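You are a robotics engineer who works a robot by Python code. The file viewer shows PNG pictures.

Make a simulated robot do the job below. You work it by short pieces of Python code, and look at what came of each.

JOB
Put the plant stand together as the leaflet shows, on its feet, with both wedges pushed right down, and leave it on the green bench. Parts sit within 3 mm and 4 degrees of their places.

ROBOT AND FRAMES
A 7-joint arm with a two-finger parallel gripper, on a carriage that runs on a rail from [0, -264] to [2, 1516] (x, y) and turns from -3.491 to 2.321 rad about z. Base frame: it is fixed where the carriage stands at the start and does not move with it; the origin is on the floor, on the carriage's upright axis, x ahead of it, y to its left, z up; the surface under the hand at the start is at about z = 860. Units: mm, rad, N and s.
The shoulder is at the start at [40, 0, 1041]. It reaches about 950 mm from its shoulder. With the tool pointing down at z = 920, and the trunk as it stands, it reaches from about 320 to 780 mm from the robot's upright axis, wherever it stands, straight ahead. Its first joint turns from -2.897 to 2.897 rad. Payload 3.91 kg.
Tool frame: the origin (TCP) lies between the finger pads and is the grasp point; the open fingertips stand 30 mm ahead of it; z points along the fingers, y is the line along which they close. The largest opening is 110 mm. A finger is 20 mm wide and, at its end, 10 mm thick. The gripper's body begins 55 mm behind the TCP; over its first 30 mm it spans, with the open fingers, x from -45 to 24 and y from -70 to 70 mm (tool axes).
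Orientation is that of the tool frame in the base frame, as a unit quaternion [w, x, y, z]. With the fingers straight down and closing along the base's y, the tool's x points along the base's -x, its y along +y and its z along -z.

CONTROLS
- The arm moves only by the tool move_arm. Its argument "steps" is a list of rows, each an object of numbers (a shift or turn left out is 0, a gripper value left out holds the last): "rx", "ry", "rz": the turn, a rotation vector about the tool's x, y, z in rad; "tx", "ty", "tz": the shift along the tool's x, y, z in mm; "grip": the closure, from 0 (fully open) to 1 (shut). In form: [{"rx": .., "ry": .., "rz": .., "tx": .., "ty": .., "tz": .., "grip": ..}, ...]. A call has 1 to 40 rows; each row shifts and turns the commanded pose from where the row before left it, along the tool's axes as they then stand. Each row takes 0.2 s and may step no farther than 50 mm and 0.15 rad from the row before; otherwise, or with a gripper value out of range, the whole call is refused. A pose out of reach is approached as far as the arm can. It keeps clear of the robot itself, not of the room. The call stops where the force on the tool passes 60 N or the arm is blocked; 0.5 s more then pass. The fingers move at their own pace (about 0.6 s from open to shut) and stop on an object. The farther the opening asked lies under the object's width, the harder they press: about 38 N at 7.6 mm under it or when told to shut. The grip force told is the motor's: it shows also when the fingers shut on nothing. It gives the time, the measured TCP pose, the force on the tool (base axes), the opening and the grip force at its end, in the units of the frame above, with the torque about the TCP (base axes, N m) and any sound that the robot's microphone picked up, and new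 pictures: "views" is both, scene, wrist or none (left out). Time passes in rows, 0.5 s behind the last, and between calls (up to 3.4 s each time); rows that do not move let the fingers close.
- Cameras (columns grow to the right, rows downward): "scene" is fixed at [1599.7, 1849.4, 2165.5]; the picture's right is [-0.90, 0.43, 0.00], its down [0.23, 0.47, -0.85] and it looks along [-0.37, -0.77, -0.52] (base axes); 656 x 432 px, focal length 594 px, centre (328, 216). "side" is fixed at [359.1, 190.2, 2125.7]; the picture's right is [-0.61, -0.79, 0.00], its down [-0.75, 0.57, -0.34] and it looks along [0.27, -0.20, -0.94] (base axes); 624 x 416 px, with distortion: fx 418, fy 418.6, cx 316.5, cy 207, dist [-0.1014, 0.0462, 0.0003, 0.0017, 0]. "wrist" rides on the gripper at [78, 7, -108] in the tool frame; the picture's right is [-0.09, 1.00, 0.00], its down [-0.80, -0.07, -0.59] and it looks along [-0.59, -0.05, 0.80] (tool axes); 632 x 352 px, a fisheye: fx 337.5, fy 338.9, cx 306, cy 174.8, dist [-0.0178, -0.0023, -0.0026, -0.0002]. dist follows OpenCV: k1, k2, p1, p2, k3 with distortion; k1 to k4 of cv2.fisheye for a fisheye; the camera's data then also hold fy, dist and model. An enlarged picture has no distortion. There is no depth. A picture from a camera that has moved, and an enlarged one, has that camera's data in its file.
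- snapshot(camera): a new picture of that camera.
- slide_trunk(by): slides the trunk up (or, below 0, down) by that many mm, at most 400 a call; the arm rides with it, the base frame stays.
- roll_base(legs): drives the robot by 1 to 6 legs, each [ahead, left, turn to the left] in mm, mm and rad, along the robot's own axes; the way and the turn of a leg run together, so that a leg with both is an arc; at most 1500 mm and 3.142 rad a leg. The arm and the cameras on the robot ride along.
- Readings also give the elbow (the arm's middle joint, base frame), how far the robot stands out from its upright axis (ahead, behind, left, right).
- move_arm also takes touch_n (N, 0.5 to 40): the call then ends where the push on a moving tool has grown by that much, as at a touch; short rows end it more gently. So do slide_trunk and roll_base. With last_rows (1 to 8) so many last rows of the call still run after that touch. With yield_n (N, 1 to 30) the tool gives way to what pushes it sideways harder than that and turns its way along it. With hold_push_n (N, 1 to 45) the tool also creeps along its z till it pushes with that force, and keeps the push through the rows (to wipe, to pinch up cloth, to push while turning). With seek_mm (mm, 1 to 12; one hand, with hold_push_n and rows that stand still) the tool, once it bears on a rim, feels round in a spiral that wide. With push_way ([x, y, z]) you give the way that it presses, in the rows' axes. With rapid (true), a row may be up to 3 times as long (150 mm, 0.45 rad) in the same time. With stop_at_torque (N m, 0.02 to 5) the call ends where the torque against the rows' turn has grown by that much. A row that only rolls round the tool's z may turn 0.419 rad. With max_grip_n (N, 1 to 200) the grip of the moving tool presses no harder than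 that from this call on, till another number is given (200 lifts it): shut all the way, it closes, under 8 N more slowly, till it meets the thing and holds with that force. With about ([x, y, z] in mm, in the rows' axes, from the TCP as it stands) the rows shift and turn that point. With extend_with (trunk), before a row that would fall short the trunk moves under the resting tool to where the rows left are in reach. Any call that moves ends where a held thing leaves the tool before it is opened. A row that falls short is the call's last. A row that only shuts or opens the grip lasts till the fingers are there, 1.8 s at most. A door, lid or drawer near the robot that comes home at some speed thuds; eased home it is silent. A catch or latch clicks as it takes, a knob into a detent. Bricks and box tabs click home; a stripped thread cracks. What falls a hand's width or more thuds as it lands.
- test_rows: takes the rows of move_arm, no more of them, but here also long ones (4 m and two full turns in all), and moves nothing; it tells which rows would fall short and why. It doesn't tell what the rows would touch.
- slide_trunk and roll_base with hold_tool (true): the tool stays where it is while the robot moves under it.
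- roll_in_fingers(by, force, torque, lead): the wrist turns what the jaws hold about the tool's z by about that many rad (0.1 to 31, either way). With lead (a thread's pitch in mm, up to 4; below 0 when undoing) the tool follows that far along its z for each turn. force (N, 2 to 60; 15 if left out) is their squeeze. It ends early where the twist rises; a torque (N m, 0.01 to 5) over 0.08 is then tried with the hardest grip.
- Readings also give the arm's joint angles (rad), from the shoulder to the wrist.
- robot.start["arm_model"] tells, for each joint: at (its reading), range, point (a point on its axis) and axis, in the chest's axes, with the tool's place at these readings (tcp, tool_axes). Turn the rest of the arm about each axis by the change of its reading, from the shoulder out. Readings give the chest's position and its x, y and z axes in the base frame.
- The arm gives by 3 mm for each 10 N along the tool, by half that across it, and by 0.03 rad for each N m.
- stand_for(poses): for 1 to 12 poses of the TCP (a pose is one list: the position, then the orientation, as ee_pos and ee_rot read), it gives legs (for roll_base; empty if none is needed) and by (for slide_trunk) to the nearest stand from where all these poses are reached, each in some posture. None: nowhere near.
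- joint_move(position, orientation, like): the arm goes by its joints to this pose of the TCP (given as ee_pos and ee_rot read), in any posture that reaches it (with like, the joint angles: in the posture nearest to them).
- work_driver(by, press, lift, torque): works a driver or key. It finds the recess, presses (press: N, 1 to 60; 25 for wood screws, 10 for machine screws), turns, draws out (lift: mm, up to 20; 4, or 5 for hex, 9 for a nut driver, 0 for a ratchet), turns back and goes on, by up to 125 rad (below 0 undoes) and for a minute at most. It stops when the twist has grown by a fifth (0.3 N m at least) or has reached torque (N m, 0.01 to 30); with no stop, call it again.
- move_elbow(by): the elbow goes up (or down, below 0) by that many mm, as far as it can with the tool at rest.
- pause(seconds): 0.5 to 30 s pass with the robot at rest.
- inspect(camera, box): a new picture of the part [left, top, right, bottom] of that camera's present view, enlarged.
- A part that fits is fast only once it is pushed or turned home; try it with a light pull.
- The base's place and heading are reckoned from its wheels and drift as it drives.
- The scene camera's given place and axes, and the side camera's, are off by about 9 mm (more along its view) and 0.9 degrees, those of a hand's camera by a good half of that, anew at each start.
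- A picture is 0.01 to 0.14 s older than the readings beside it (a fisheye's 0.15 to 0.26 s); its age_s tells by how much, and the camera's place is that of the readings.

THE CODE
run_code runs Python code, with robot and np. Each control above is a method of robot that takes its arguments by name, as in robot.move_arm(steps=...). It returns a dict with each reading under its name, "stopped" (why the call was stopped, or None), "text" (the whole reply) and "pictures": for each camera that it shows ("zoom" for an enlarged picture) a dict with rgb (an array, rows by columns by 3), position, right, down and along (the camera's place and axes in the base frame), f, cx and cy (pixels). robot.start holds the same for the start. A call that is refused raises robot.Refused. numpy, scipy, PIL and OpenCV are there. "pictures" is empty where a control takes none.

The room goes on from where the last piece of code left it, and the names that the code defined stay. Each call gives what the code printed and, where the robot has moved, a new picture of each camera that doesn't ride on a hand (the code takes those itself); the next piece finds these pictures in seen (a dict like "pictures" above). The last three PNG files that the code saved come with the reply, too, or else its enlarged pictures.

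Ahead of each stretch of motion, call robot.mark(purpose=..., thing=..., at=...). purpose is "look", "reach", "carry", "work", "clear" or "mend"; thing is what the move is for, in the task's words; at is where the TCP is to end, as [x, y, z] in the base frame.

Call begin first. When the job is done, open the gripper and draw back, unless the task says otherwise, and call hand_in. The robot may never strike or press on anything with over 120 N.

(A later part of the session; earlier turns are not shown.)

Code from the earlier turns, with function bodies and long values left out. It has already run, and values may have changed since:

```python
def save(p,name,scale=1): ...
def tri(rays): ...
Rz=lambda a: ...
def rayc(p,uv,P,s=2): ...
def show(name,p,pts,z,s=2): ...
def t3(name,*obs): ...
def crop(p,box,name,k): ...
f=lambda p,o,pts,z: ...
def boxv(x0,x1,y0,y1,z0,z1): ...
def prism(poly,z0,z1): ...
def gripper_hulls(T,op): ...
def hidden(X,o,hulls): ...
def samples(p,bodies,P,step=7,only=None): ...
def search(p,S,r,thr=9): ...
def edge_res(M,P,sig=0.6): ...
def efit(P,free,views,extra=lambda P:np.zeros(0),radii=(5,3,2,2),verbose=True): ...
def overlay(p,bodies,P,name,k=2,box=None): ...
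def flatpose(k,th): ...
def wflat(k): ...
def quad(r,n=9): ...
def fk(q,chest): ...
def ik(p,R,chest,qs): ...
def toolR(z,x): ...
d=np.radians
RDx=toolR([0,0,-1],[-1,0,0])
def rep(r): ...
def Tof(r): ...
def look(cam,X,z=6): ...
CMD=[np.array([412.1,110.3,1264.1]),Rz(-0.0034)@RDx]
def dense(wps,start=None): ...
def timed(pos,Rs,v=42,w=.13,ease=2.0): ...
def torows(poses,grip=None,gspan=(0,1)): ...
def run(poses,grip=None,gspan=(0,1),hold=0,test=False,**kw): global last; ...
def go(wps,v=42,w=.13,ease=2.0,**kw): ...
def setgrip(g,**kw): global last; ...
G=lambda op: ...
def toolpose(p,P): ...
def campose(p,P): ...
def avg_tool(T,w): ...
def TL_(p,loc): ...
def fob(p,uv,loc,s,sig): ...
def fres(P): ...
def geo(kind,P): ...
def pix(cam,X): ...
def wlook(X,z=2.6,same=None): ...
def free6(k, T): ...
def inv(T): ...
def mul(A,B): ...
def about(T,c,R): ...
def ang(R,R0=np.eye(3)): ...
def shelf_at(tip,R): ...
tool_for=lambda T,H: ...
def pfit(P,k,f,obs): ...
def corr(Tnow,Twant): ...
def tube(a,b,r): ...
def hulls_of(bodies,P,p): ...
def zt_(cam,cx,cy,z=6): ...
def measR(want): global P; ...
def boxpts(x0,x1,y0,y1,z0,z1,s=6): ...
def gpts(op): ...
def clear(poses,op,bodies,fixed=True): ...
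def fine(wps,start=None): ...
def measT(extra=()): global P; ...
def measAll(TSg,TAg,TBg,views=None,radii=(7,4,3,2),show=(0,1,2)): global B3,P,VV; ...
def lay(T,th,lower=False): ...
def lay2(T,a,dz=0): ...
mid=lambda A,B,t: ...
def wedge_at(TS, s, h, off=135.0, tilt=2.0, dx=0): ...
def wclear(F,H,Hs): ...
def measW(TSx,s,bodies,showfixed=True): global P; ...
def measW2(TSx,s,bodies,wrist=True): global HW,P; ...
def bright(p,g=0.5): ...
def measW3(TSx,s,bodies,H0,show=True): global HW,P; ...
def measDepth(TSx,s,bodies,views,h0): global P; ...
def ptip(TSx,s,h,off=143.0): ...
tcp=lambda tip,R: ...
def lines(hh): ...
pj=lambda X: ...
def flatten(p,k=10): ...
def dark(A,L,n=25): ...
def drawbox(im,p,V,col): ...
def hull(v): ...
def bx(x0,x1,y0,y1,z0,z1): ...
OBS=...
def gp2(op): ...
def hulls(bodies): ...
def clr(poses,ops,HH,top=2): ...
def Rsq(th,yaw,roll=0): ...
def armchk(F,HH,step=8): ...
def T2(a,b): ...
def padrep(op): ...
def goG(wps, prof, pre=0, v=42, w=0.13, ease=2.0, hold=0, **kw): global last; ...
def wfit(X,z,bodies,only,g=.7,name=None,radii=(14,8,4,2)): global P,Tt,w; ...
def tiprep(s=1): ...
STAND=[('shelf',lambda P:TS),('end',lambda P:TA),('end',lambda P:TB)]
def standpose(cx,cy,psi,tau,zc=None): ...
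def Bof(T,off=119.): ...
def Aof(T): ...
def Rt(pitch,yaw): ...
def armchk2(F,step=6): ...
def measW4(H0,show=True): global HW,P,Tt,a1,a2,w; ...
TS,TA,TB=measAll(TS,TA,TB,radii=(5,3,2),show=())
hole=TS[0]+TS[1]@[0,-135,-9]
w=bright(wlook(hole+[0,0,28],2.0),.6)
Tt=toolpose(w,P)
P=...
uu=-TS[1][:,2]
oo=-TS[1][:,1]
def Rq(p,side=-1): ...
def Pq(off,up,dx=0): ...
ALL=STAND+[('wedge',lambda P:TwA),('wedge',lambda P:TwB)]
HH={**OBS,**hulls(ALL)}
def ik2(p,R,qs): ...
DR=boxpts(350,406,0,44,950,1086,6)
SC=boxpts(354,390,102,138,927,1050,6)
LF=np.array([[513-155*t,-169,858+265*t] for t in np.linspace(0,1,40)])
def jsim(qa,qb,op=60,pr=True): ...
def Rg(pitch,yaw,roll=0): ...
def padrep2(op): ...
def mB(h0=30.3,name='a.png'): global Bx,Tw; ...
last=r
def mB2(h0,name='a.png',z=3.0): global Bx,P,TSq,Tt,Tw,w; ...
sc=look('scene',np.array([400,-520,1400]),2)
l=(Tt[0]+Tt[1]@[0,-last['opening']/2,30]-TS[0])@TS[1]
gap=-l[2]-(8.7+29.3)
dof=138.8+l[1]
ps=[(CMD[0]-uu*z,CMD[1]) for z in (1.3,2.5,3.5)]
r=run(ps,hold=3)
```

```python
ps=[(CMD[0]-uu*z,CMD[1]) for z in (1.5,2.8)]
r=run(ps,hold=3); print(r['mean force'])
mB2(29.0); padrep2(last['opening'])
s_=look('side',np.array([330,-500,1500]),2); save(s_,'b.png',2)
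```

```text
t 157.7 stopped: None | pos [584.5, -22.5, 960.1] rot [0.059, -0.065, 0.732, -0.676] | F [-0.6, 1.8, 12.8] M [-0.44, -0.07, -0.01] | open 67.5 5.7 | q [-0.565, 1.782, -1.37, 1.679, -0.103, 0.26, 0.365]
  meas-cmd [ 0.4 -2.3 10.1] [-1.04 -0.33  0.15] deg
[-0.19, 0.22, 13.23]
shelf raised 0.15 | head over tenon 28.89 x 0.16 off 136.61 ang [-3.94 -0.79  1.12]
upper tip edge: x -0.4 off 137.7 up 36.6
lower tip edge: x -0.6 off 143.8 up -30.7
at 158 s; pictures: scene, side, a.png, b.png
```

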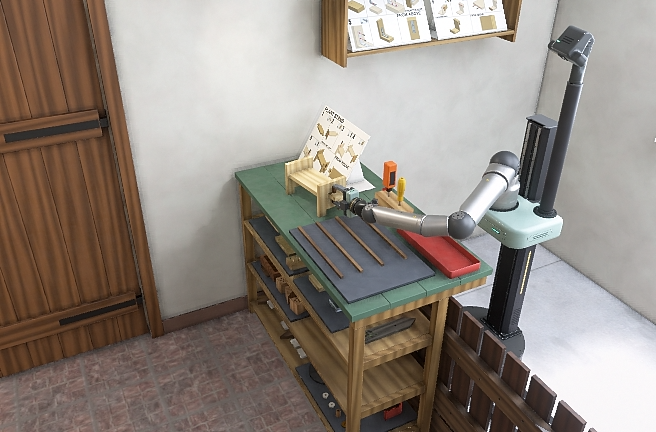

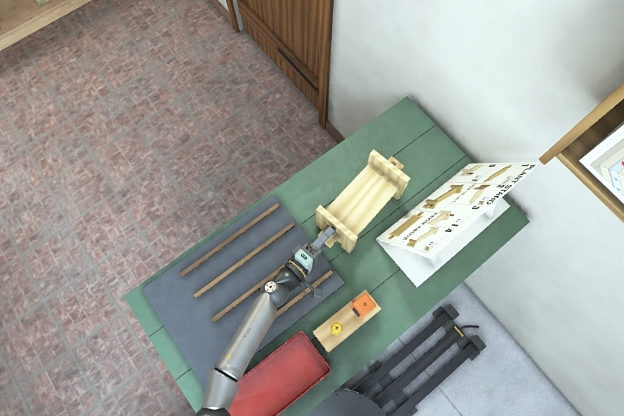

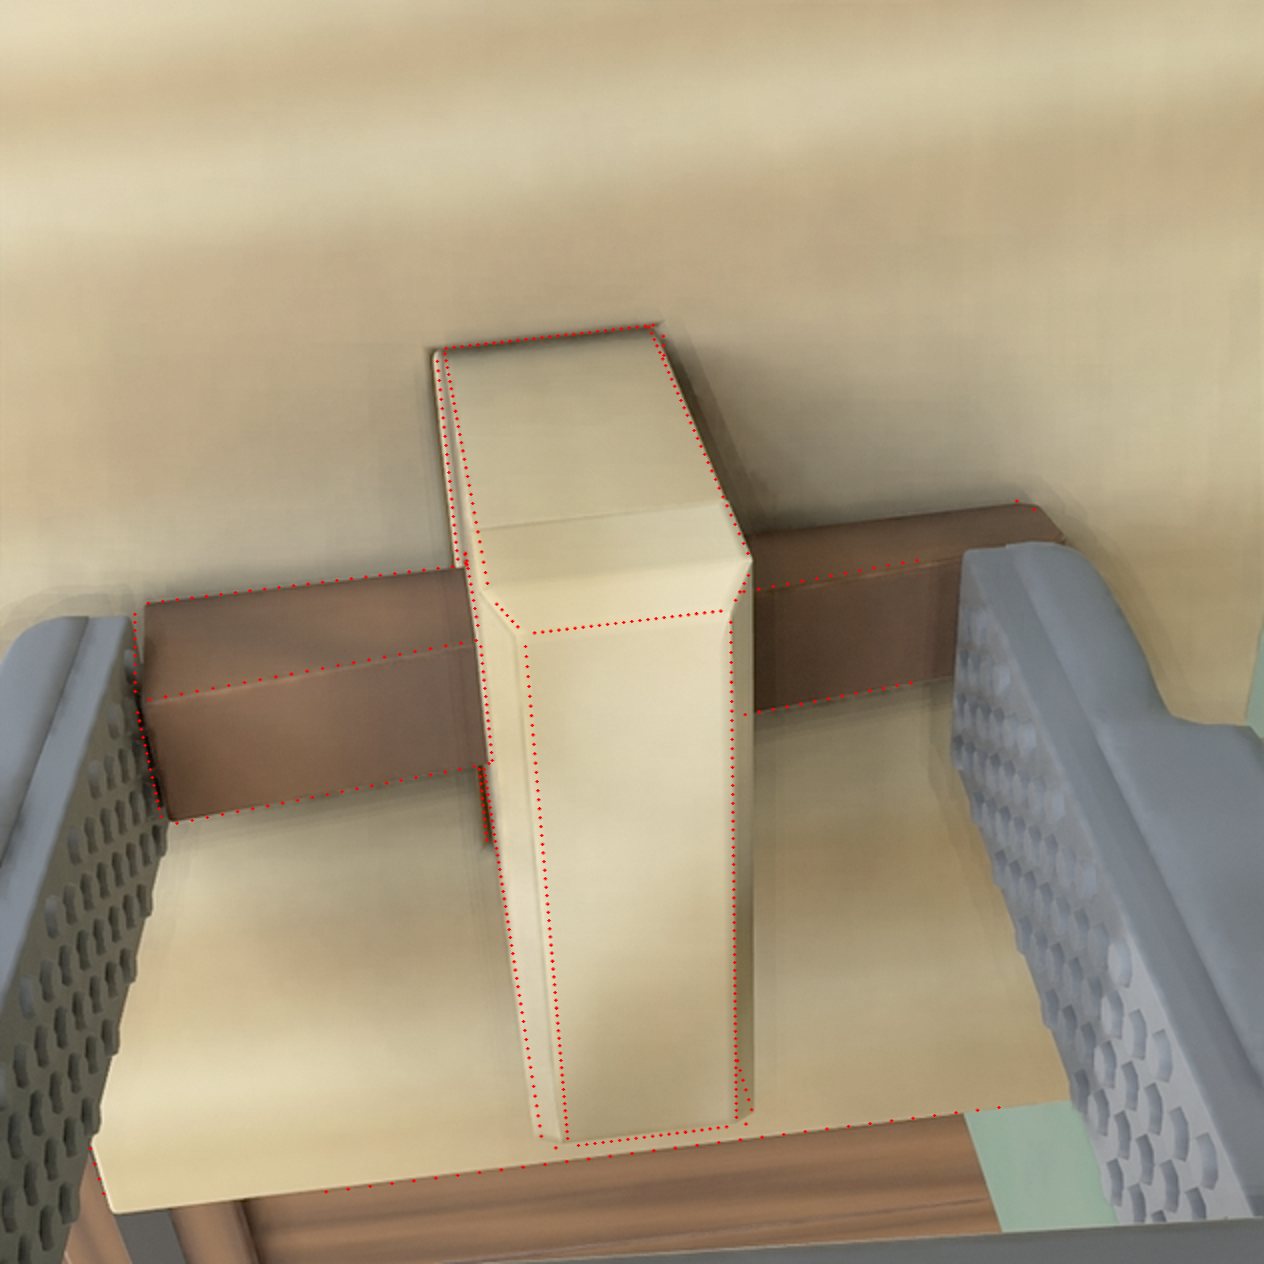

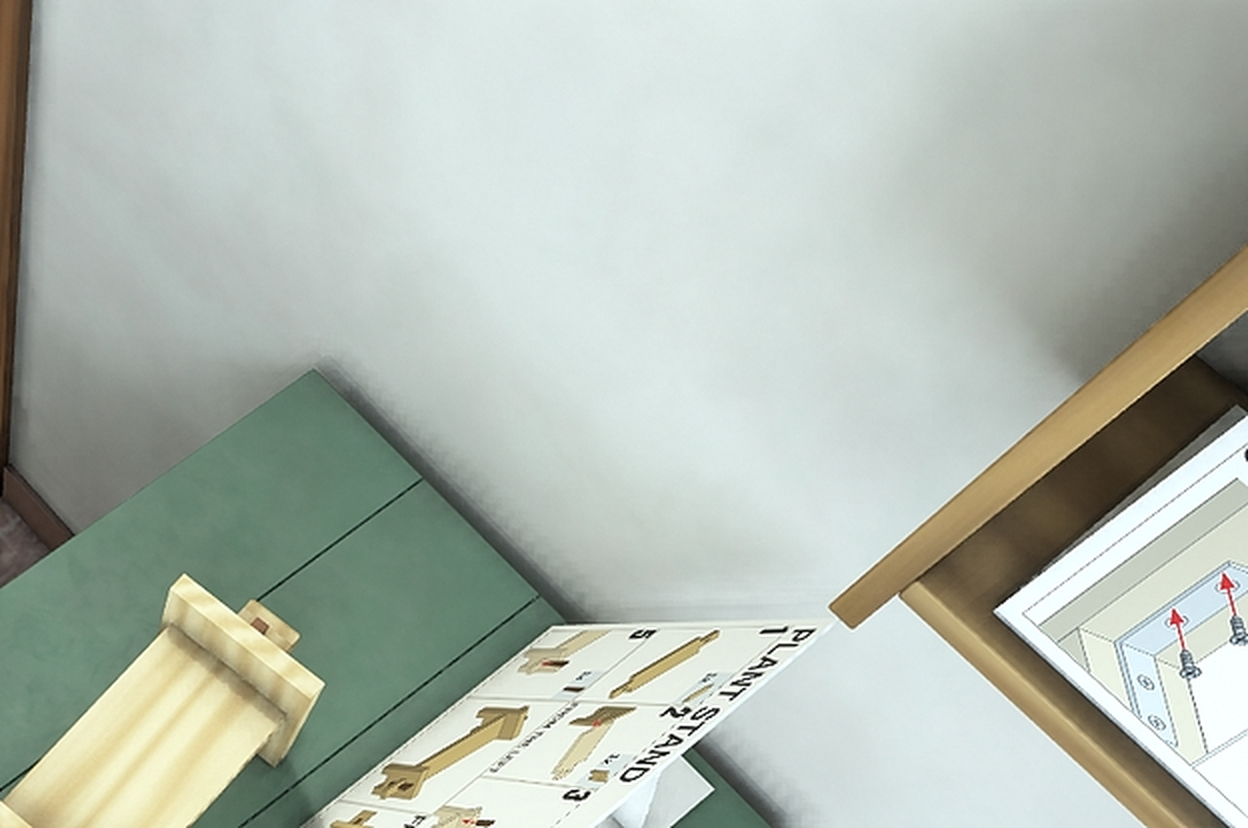

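```python
print('cupboard corner',tri([rayc(sc,(735,268),P),rayc(s_,(835,612),P)]))
chest=np.array(last['chest position']); qn=np.array(last['joint angles'])
Rv=Rz(d(10))@RDx
pA=ptip(TS,1,30,141.5); print('wedge A',pA)
c_=CMD[0].copy()
Pv=np.array([pA[0],pA[1]+325,1072.])
Wr=[(c_+uu*12+oo*2,CMD[1]),(Pq(205,22),Rq(8,-1)),(Pq(226,56),Rq(27,-1)),(np.array([596,22,1062.]),Rg(60,-72,-82)),(Pv,Rv)]
F=fine(Wr); prof=([0,.55,.95],[66,66,0]); clr(F[4:],np.interp(np.linspace(0,1,len(F)),*prof)[4:],HH,1)
q=qn.copy()
for i,T in enumerate(F):
    q,e=ik2(*T,q); pts=fk(q,chest)[2]
    X=np.r_[pts[1]+np.linspace(0,1,30)[:,None]*(pts[3]-pts[1]),pts[3]+np.linspace(0,1,40)[:,None]*(pts[5]-pts[3])]
    if i%8==2: print(q.round(2),round(e,2),pts[3].round(0),pts[5].round(0),[int(np.linalg.norm(X[:,None]-O[None],axis=2).min()) for O in (DR,SC,LF)])
go(Wr,test=True,v=32,w=.12)
```

```text
cupboard corner (array([ 363.35, -404.57, 1361.54]), [np.float64(0.3936621820479465), np.float64(0.3936621820478305)])
wedge A [ 638.37 -328.52  990.16]
  up [(9.6, 'shelf0_8', 1), (26.5, 'shelf0_6', 0)]
  lo [(13.1, 'wedge4_0', 0), (31.7, 'end2_3', 0)]
  body [(25.4, 'mat', 0), (49.4, 'bench', 0)]
  bump [(69.0, 'mat', 0), (73.7, 'shelf0_8', 0)]
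  wrist [(63.2, 'mat', 0), (87.2, 'bench', 0)]
  cam [(49.0, 'block', 1), (54.5, 'switch', 0)]
[-0.58  1.74 -1.36  1.69 -0.11  0.26  0.34] 0.0 [ 372.  492. 1060.] [548. 185. 986.] [200, 160, 366]
[-0.64  1.49 -1.27  1.79 -0.16  0.25  0.22] 0.0 [ 366.  516. 1152.] [ 543.  220. 1041.] [222, 173, 406]
[-0.56  1.18 -1.14  1.81 -0.21  0.28  0.04] 0.0 [ 360.  481. 1263.] [ 544.  212. 1106.] [217, 179, 409]
[-0.41  0.9  -0.96  1.77 -0.23  0.36 -0.15] 0.0 [ 338.  414. 1351.] [ 548.  183. 1168.] [214, 202, 398]
[-0.17  0.73 -0.72  1.66 -0.15  0.51 -0.37] 0.0 [ 313.  342. 1399.] [ 558.  143. 1220.] [225, 237, 383]
[ 0.06  0.69 -0.5   1.5   0.    0.72 -0.59] 0.0 [ 306.  285. 1404.] [ 576.   98. 1252.] [242, 267, 368]
[ 0.24  0.78 -0.37  1.25  0.14  1.01 -0.73] 0.0 [ 320.  237. 1380.] [ 607.   46. 1271.] [253, 283, 358]
[ 0.37  0.92 -0.29  0.93  0.24  1.31 -0.78] 0.0 [ 339.  192. 1333.] [ 638.   -4. 1277.] [239, 263, 340]
16 rows: every row is in reach
at 158 s; pictures: scene, side
```

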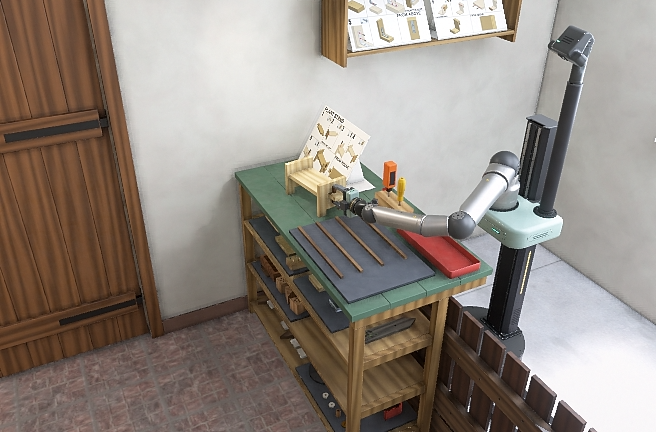

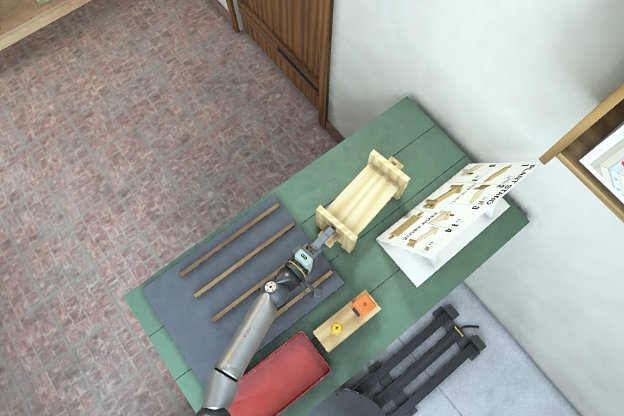

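```python
robot.mark(purpose='reach',thing='first wedge',at=[float(x) for x in (pA+[0,0,30]).round(0)])
r=goG(Wr,prof,v=32,w=.12); print(last['elbow'])
TS,TA,TB=measAll(TS,TA,TB,radii=(5,3,2),show=())
a1=look('scene',hole); Tw,Bx=measDepth(TS,-1,STAND,[a1],29-80); overlay(a1,Bx,P,'b.png',5,(240,110,420,320))
```

```text
t 161.4 stopped: None | pos [639.9, -4.7, 1074.1] rot [0.0, -0.089, 0.996, -0.002] | F [0.2, -0.3, 0.1] M [0.02, -0.04, -0.01] | open 0.0 29.4 | q [0.386, 0.922, -0.26, 0.922, 0.209, 1.318, -0.771]
  meas-cmd [ 1.5 -1.2  2.1] [-0.23 -0.02  0.21] deg
[339.5, 189.5, 1333.9]
A in shelf [ -0.3 119.1  -0.2] [-0.15  0.33 -0.05] at [ 634.  -306.5  951.8] feet edge [ 632.5 -297.8  857.3]
B in shelf [   0.  -118.9   -0.1] [-0.02  0.28 -0.16] at [593.4 -72.  951.9] feet edge [591.8 -63.1 857.5]
shelf [ 613.8 -189.1  951.7] [0.01 0.31 9.91] nudges [-0.   0.   0.1 -0.   0.1 -0. ] [ 0.  -0.1 -0.  -0.  -0.  -0. ] [ 0.2  0.1  0.1  0.1 -0.   0. ]
head over tenon top 27.74  x 0.04 off 136.68 ang to upright [-3.45 -0.65  0.37]
at 161 s; pictures: scene, side, b.png
```

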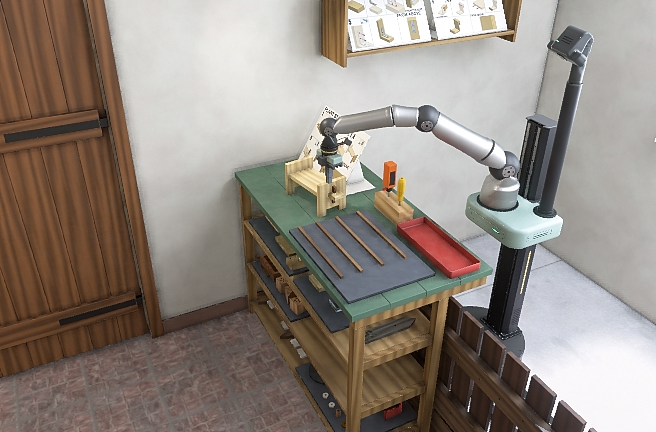

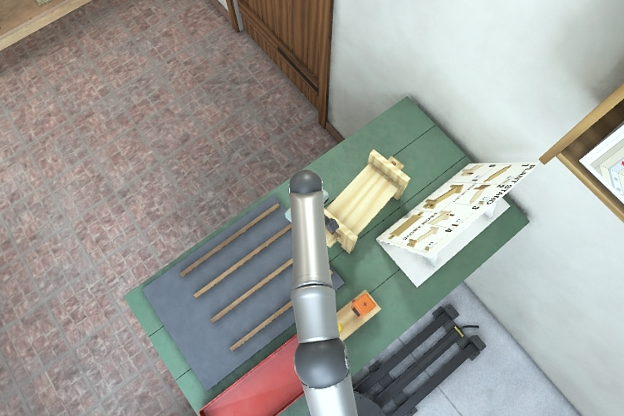

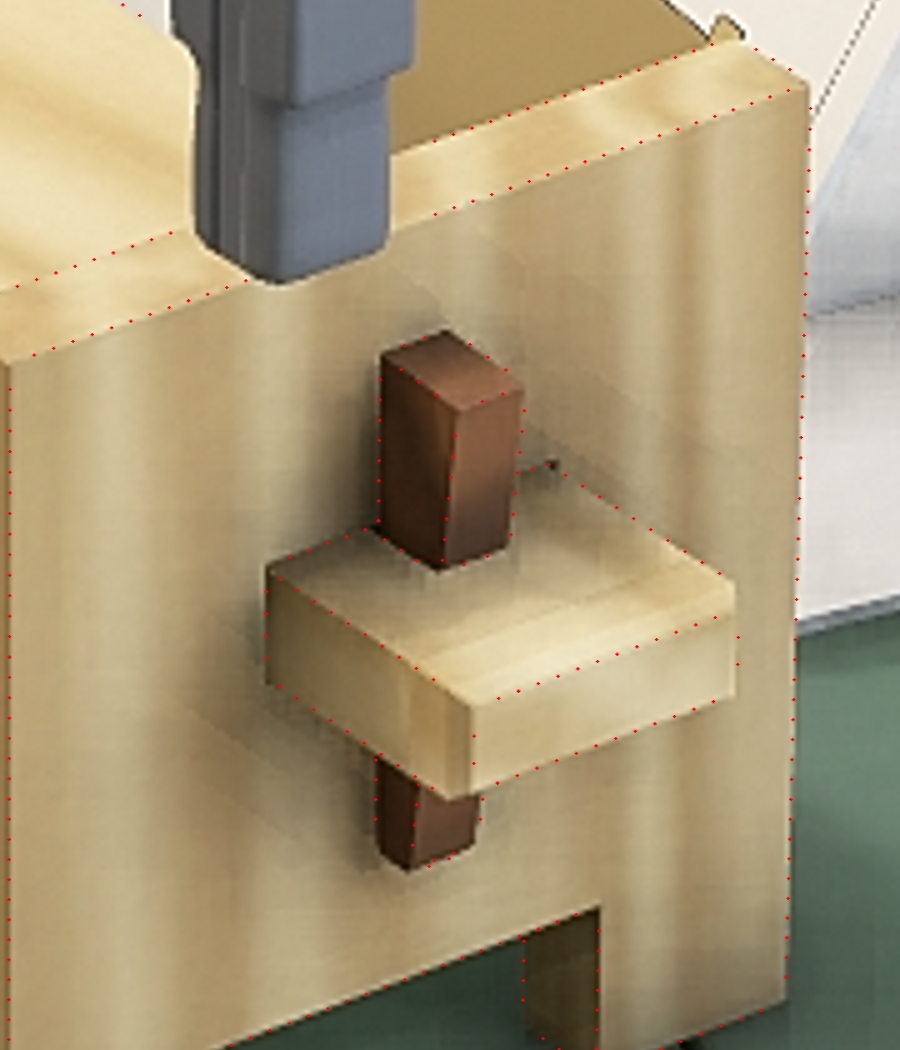

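```python
b0=np.array(last['robot x, y, heading']); p0=np.array(last['ee_pos'])
r=robot.roll_base(legs=[[0,-326,0]]); last=r; rep(r); print(r['robot x, y, heading'],r['elbow'])
CMD[0]=CMD[0]+np.array(r['ee_pos'])-p0
TwA=wedge_at(TS,1,31.5-80,off=132.1,tilt=3.5)
wfit(TwA[0]+[0,0,-10],2.4,ALL,[0,1],g=.6,radii=(30,20,12,6,3)); tiprep()
Tw,Bx=measDepth(TS,1,STAND,[w],31.5-80); overlay(w,Bx,P,'a.png')
```

```text
t 163.7 stopped: None | pos [638.6, -315.4, 1074.5] rot [-0.001, -0.09, 0.996, -0.002] | F [-0.8, 0.1, 0.5] M [0.01, -0.01, -0.02] | open 0.0 29.6 | q [0.384, 0.92, -0.26, 0.925, 0.209, 1.316, -0.771]
[0.1, 6.1, 0.003] [338.3, -123.3, 1334.4]
n 224 med|e| px 0.17 [224]
  e58 [ 0.81  0.94 -1.02 -0.14 -0.11 -0.06] +- [0.21 0.19 0.19 0.1  0.09 0.07]
true-cmd [ 2.9 -0.6  1.3] [-0.33 -0.1   0.28]
fingertip: x 3.7 off 128.5 H 83.42
head over tenon top 30.90  x 0.20 off 136.99 ang to upright [3.7  1.12 0.04]
at 164 s; pictures: scene, side, a.png
```

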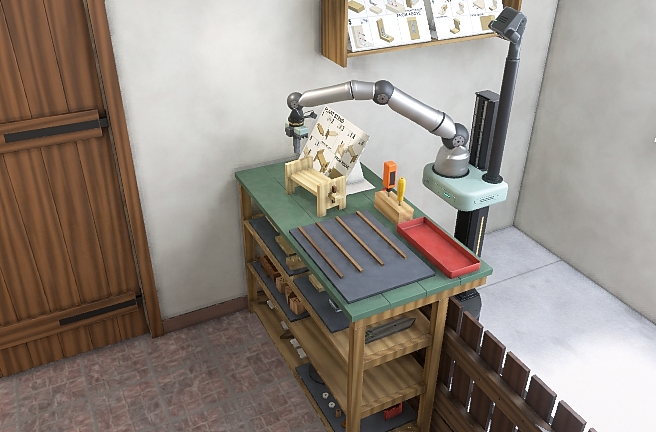

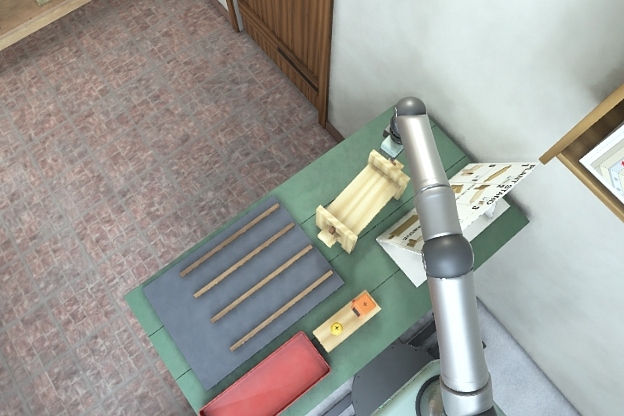

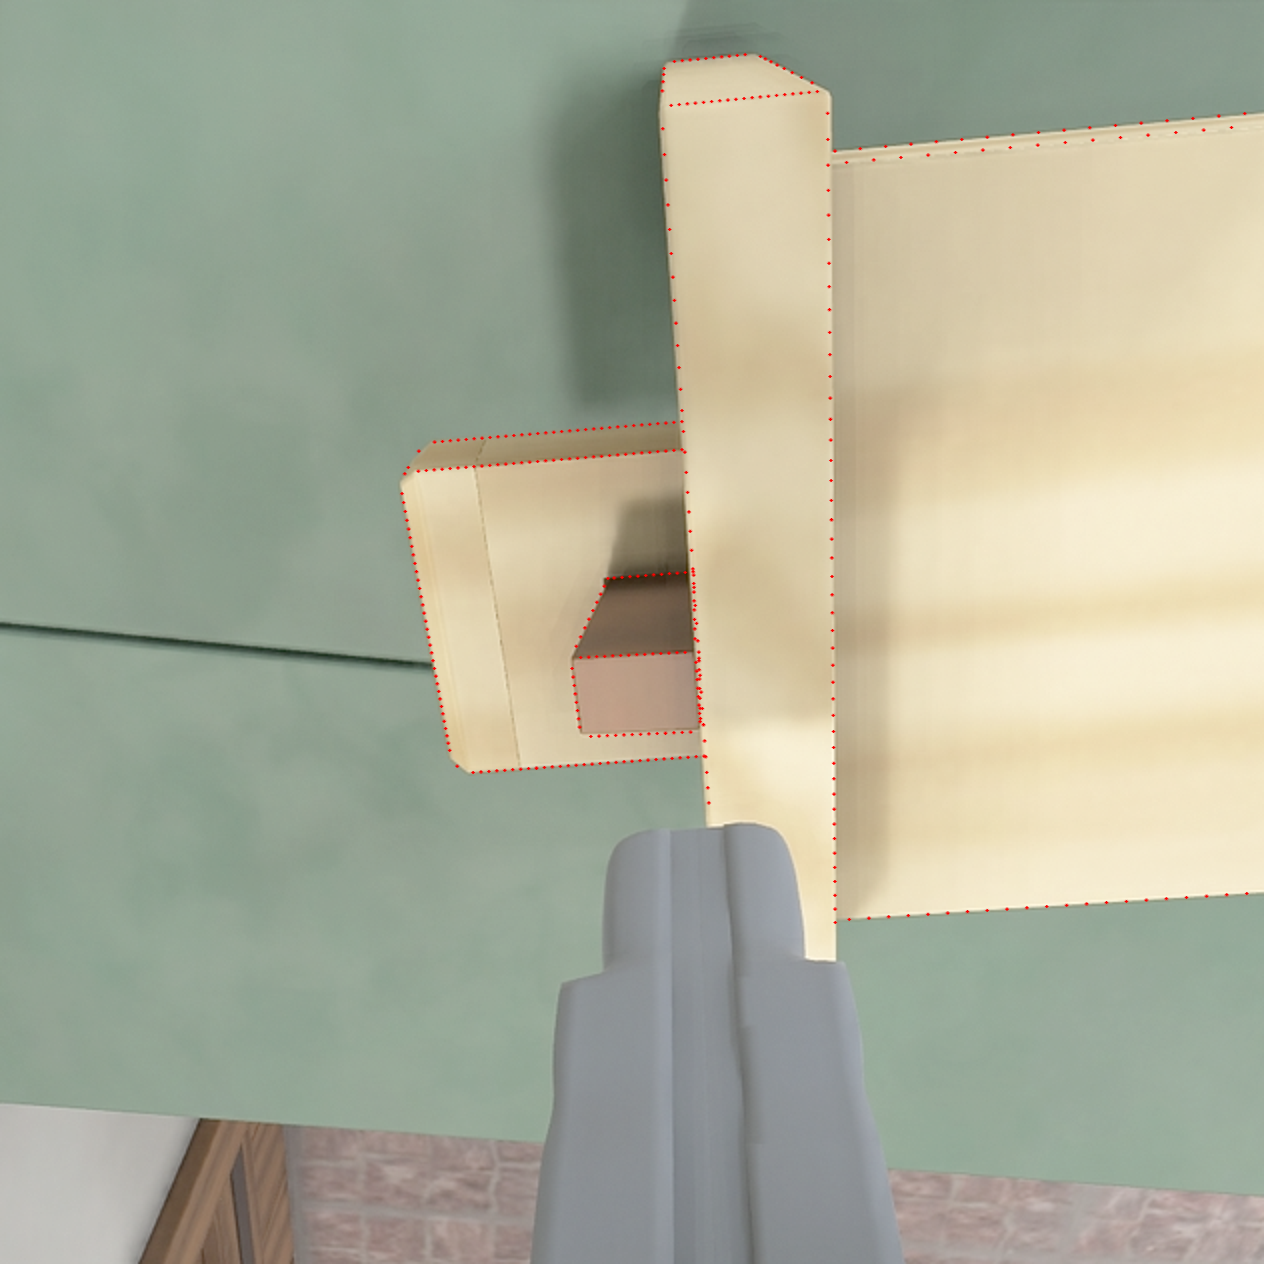

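```python
CMD[0]=Tt[0].copy(); CMD[1]=mid(CMD[1],Tt[1],.8)
Rp=np.c_[-TS[1][:,0],-TS[1][:,1],TS[1][:,2]]; print(ang(Rp,CMD[1]))
robot.mark(purpose='work',thing='first wedge',at=[float(x) for x in tcp(ptip(TS,1,29,142),Rp).round(0)])
ps=[(tcp(ptip(TS,1,h,o_),Rp),Rp) for h,o_ in ((78,134),(67,141),(54,143),(44,143),(37,142.8),(33,142.6),(30.5,142.5),(28.8,142.5))]
r=run(ps,hold=3); print(r['mean force'])
wfit(TwA[0]+[0,0,-10],2.2,ALL,[0,1],g=.6,radii=(12,6,3),name='a.png'); tiprep()
```

```text
[ 0.25  0.39 -0.32]
t 165.9 stopped: None | pos [639.2, -329.1, 1023.2] rot [-0.004, -0.085, 0.996, 0.0] | F [-0.2, -0.7, 5.0] M [0.04, -0.03, -0.01] | open 0.0 29.6 | q [0.407, 0.99, -0.25, 0.937, 0.216, 1.243, -0.784]
  meas-cmd [0.5 0.4 4.1] [-0.02  0.15 -0.15] deg
[-0.02, 0.09, 4.82]
n 219 med|e| px 0.08 [219]
  e59 [-0.4  -0.97 -0.94  0.07 -0.1   0.07] +- [0.14 0.06 0.16 0.04 0.13 0.04]
true-cmd [-0.3 -0.6  3.1] [ 0.04 -0.08 -0.04]
fingertip: x -0.4 off 143.0 H 31.94
at 166 s; pictures: scene, side, a.png
```

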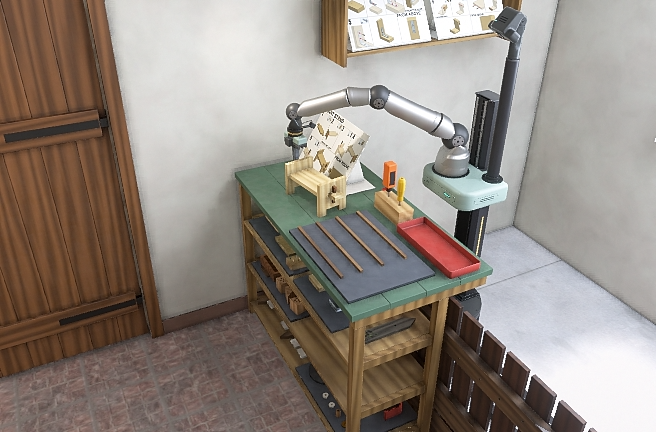

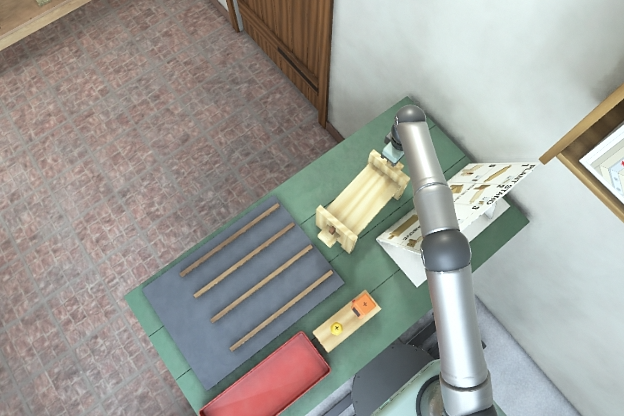

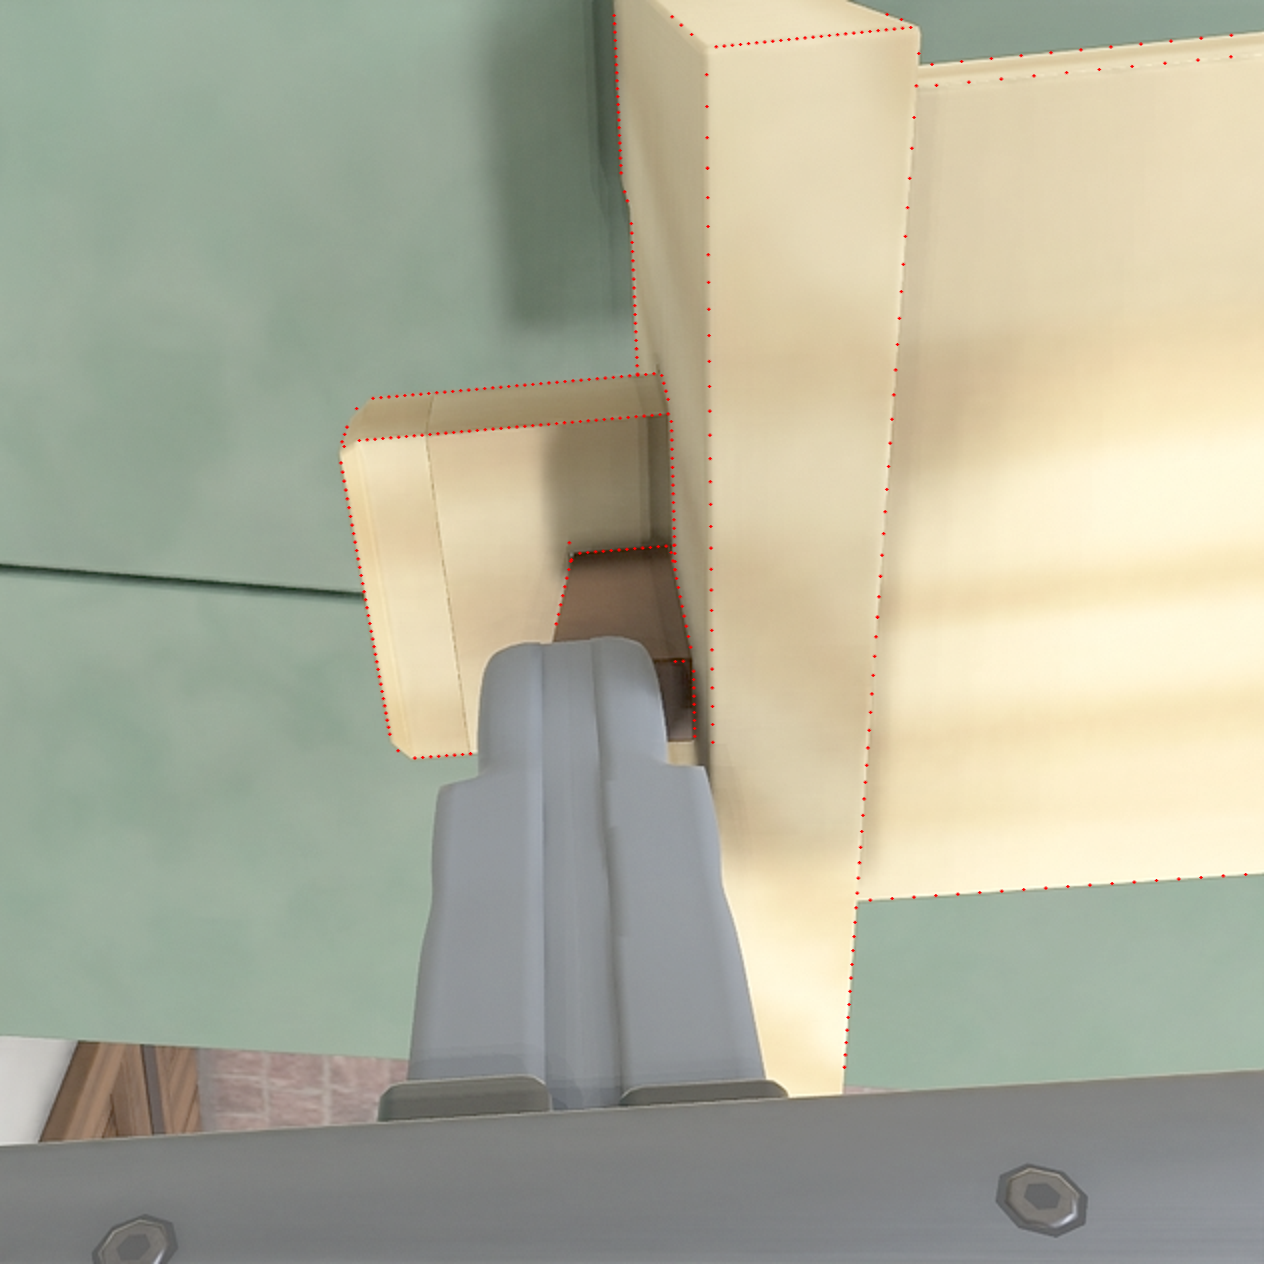

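```python
ps=[(tcp(ptip(TS,1,h,142.3),Rp),Rp) for h in (27.5,26.3,25.3)]
r=run(ps,hold=3); print(r['mean force'])
wfit(TwA[0]+[0,0,-10],2.2,ALL,[0,1],g=.6,radii=(12,6,3),name='a.png'); tiprep()
```

```text
t 167.2 stopped: None | pos [637.9, -328.3, 1021.7] rot [-0.002, -0.086, 0.996, 0.001] | F [1.0, 1.5, 10.2] M [0.15, -0.01, -0.01] | open 0.0 29.2 | q [0.41, 0.991, -0.246, 0.937, 0.218, 1.241, -0.785]
  meas-cmd [-0.8  1.   6.1] [ 0.11 -0.07 -0.04] deg
[0.2, 1.63, 9.58]
n 215 med|e| px 0.07 [215]
  e60 [ 0.06 -1.73 -0.94  0.07 -0.06  0.02] +- [0.16 0.06 0.16 0.04 0.14 0.05]
true-cmd [-0.4 -0.9  5.5] [ 0.16 -0.16 -0.01]
fingertip: x -0.5 off 143.0 H 30.83
at 167 s; pictures: scene, side, a.png
```

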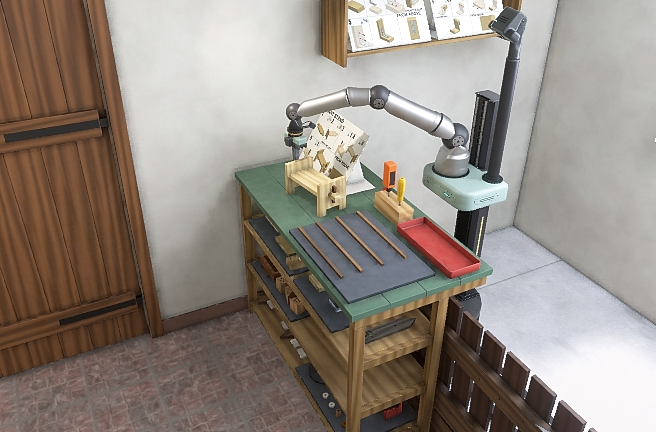

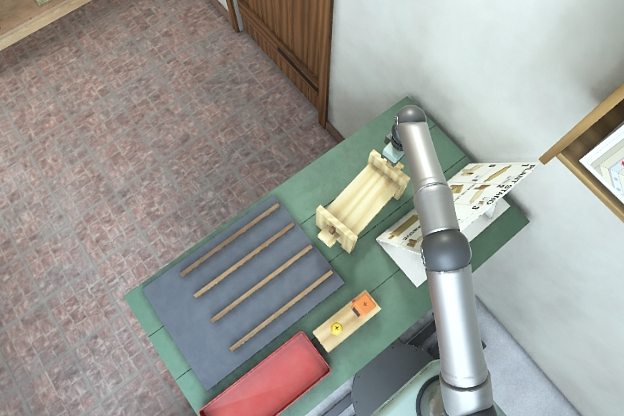

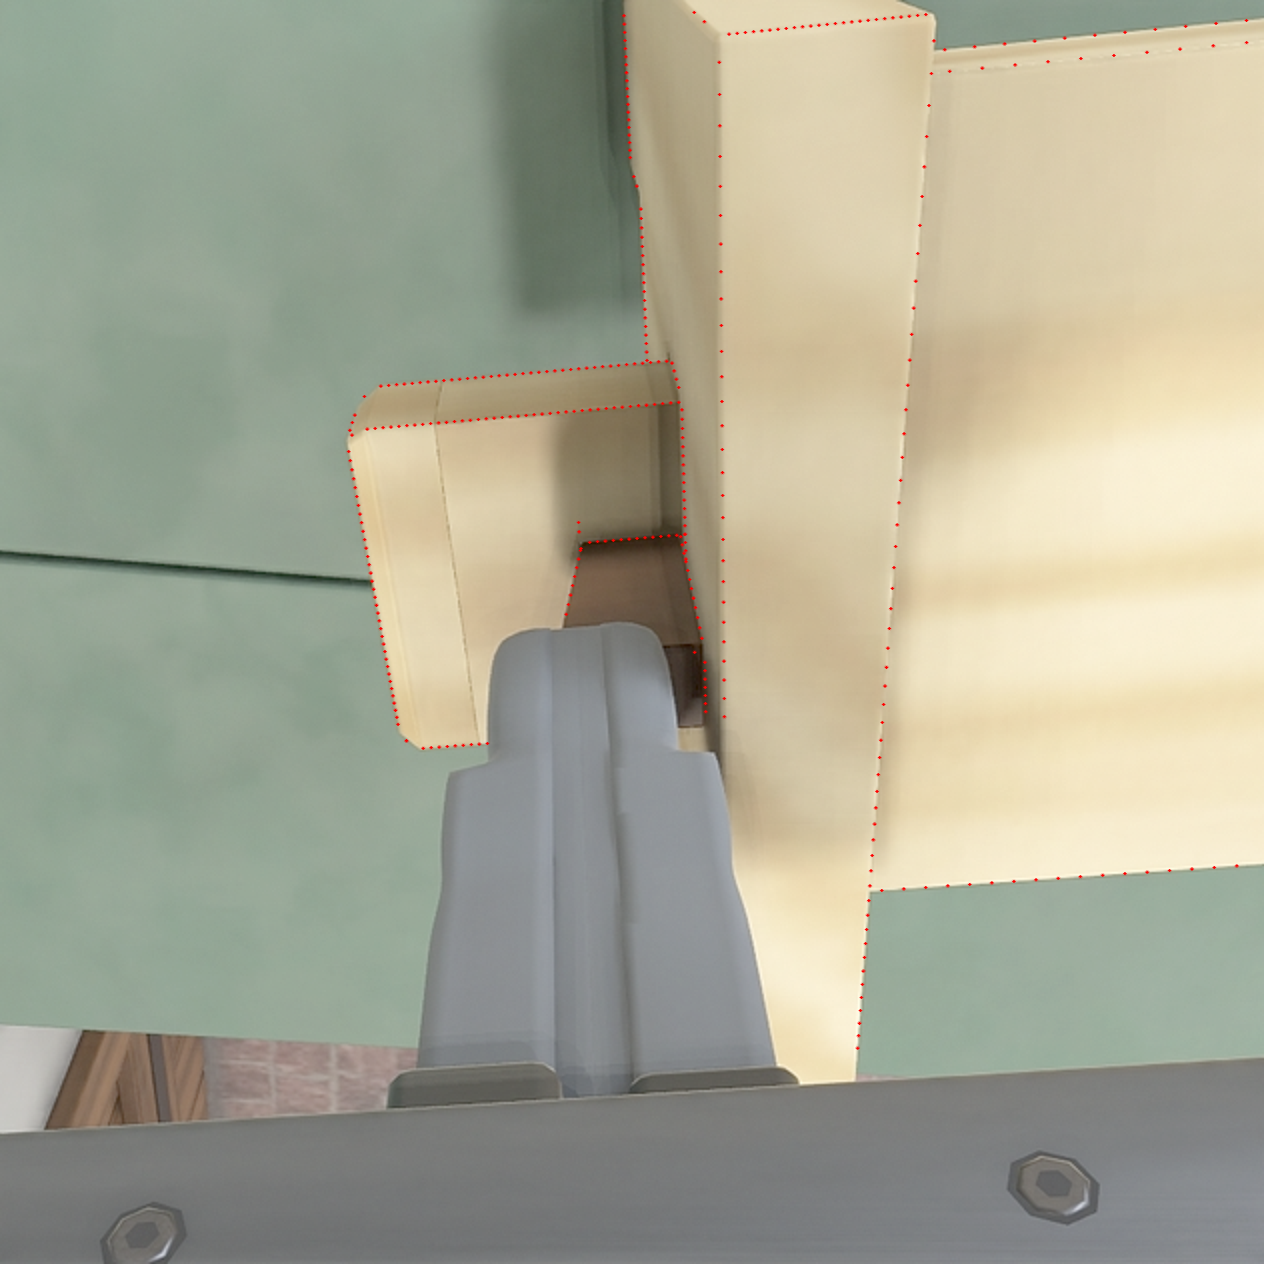

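```python
HH={**OBS,**hulls(ALL)}
pe=np.array([565,-335,1135.])
We=[(tcp(ptip(TS,1,58,144),Rp),Rp),(tcp(ptip(TS,1,85,146),Rp)+[-12,0,0],Rp),(pe,Rp)]
F=fine(We); prof=([0,.45,1],[0,0,110]); clr(F[4:],np.interp(np.linspace(0,1,len(F)),*prof)[4:],HH,0)
robot.mark(purpose='clear',thing='plant stand',at=[float(x) for x in pe])
r=goG(We,prof,v=24,ease=2.5,hold=1); print(r['elbow'])
TS,TA,TB=measAll(TS,TA,TB,radii=(5,3,2),show=())
print('B feet z',[ (TB[0]+TB[1]@[x,-94.4,0])[2].round(1) for x in (-70,70)],'A feet z',[ (TA[0]+TA[1]@[x,-94.4,0])[2].round(1) for x in (-70,70)])
wfit(TwA[0]+[0,0,-20],3.0,ALL,[0,1],g=.6,radii=(20,12,6,3))
wz=bright(wlook(TwA[0]+[0,0,-25],6,same=w),.6)
Tw,Bx=measDepth(TS,1,STAND,[w,wz],30-80); overlay(wz,Bx,P,'a.png')
a1=look('scene',hole); Tw,Bx=measDepth(TS,-1,STAND,[a1],28-80)
save(look('scene',TS[0],4.5),'b.png',2); save(look('side',TS[0],3),'c.png',2)
```

```text
up [(4.4, 'wedge3_0', 0)]
  lo [(5.0, 'wedge3_0', 0)]
  body [(73.6, 'end1_3', 0)]
  bump [(73.5, 'end1_3', 0)]
  wrist [(120.6, 'end1_3', 0)]
  cam [(114.2, 'end1_3', 0)]
t 169.6 stopped: None | pos [562.7, -334.2, 1136.1] rot [-0.002, -0.086, 0.996, 0.0] | F [-0.2, 0.1, -0.3] M [0.0, 0.0, 0.0] | open 109.8 0.0 | q [0.433, 0.695, -0.265, 1.168, 0.171, 1.306, -0.853]
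  meas-cmd [-2.3  0.8  1.1] [-0.   -0.08 -0.04] deg
[284.2, -115.6, 1402.5]
A in shelf [ -0.3 118.9  -0.3] [-0.15  0.26  0.01] at [ 634.  -306.4  951.9] feet edge [ 632.5 -297.7  857.4]
B in shelf [   0.  -118.9   -0.1] [ 0.07  0.24 -0.05] at [593.4 -72.1 951.8] feet edge [591.8 -63.  857.4]
shelf [ 613.8 -189.2  951.6] [0.02 0.25 9.91] nudges [ 0.  -0.1 -0.   0.  -0.1  0. ] [-0.   0.1  0.1  0.   0.  -0.1] [-0.  -0.1 -0.1  0.1 -0.  -0.1]
B feet z [np.float64(857.4), np.float64(857.4)] A feet z [np.float64(857.4), np.float64(857.5)]
n 300 med|e| px 0.14 [300]
  e61 [-0.01 -1.16 -0.33 -0.1  -0.07 -0.01] +- [0.27 0.21 0.33 0.07 0.09 0.05]
true-cmd [-2.2 -0.2  0.6] [-0.1  -0.13 -0.03]
head over tenon top 29.32  x 0.10 off 136.90 ang to upright [3.53 1.71 0.83]
head over tenon top 27.84  x 0.04 off 136.60 ang to upright [-3.45 -0.58  0.37]
at 170 s; pictures: scene, side, a.png, b.png, c.png
```

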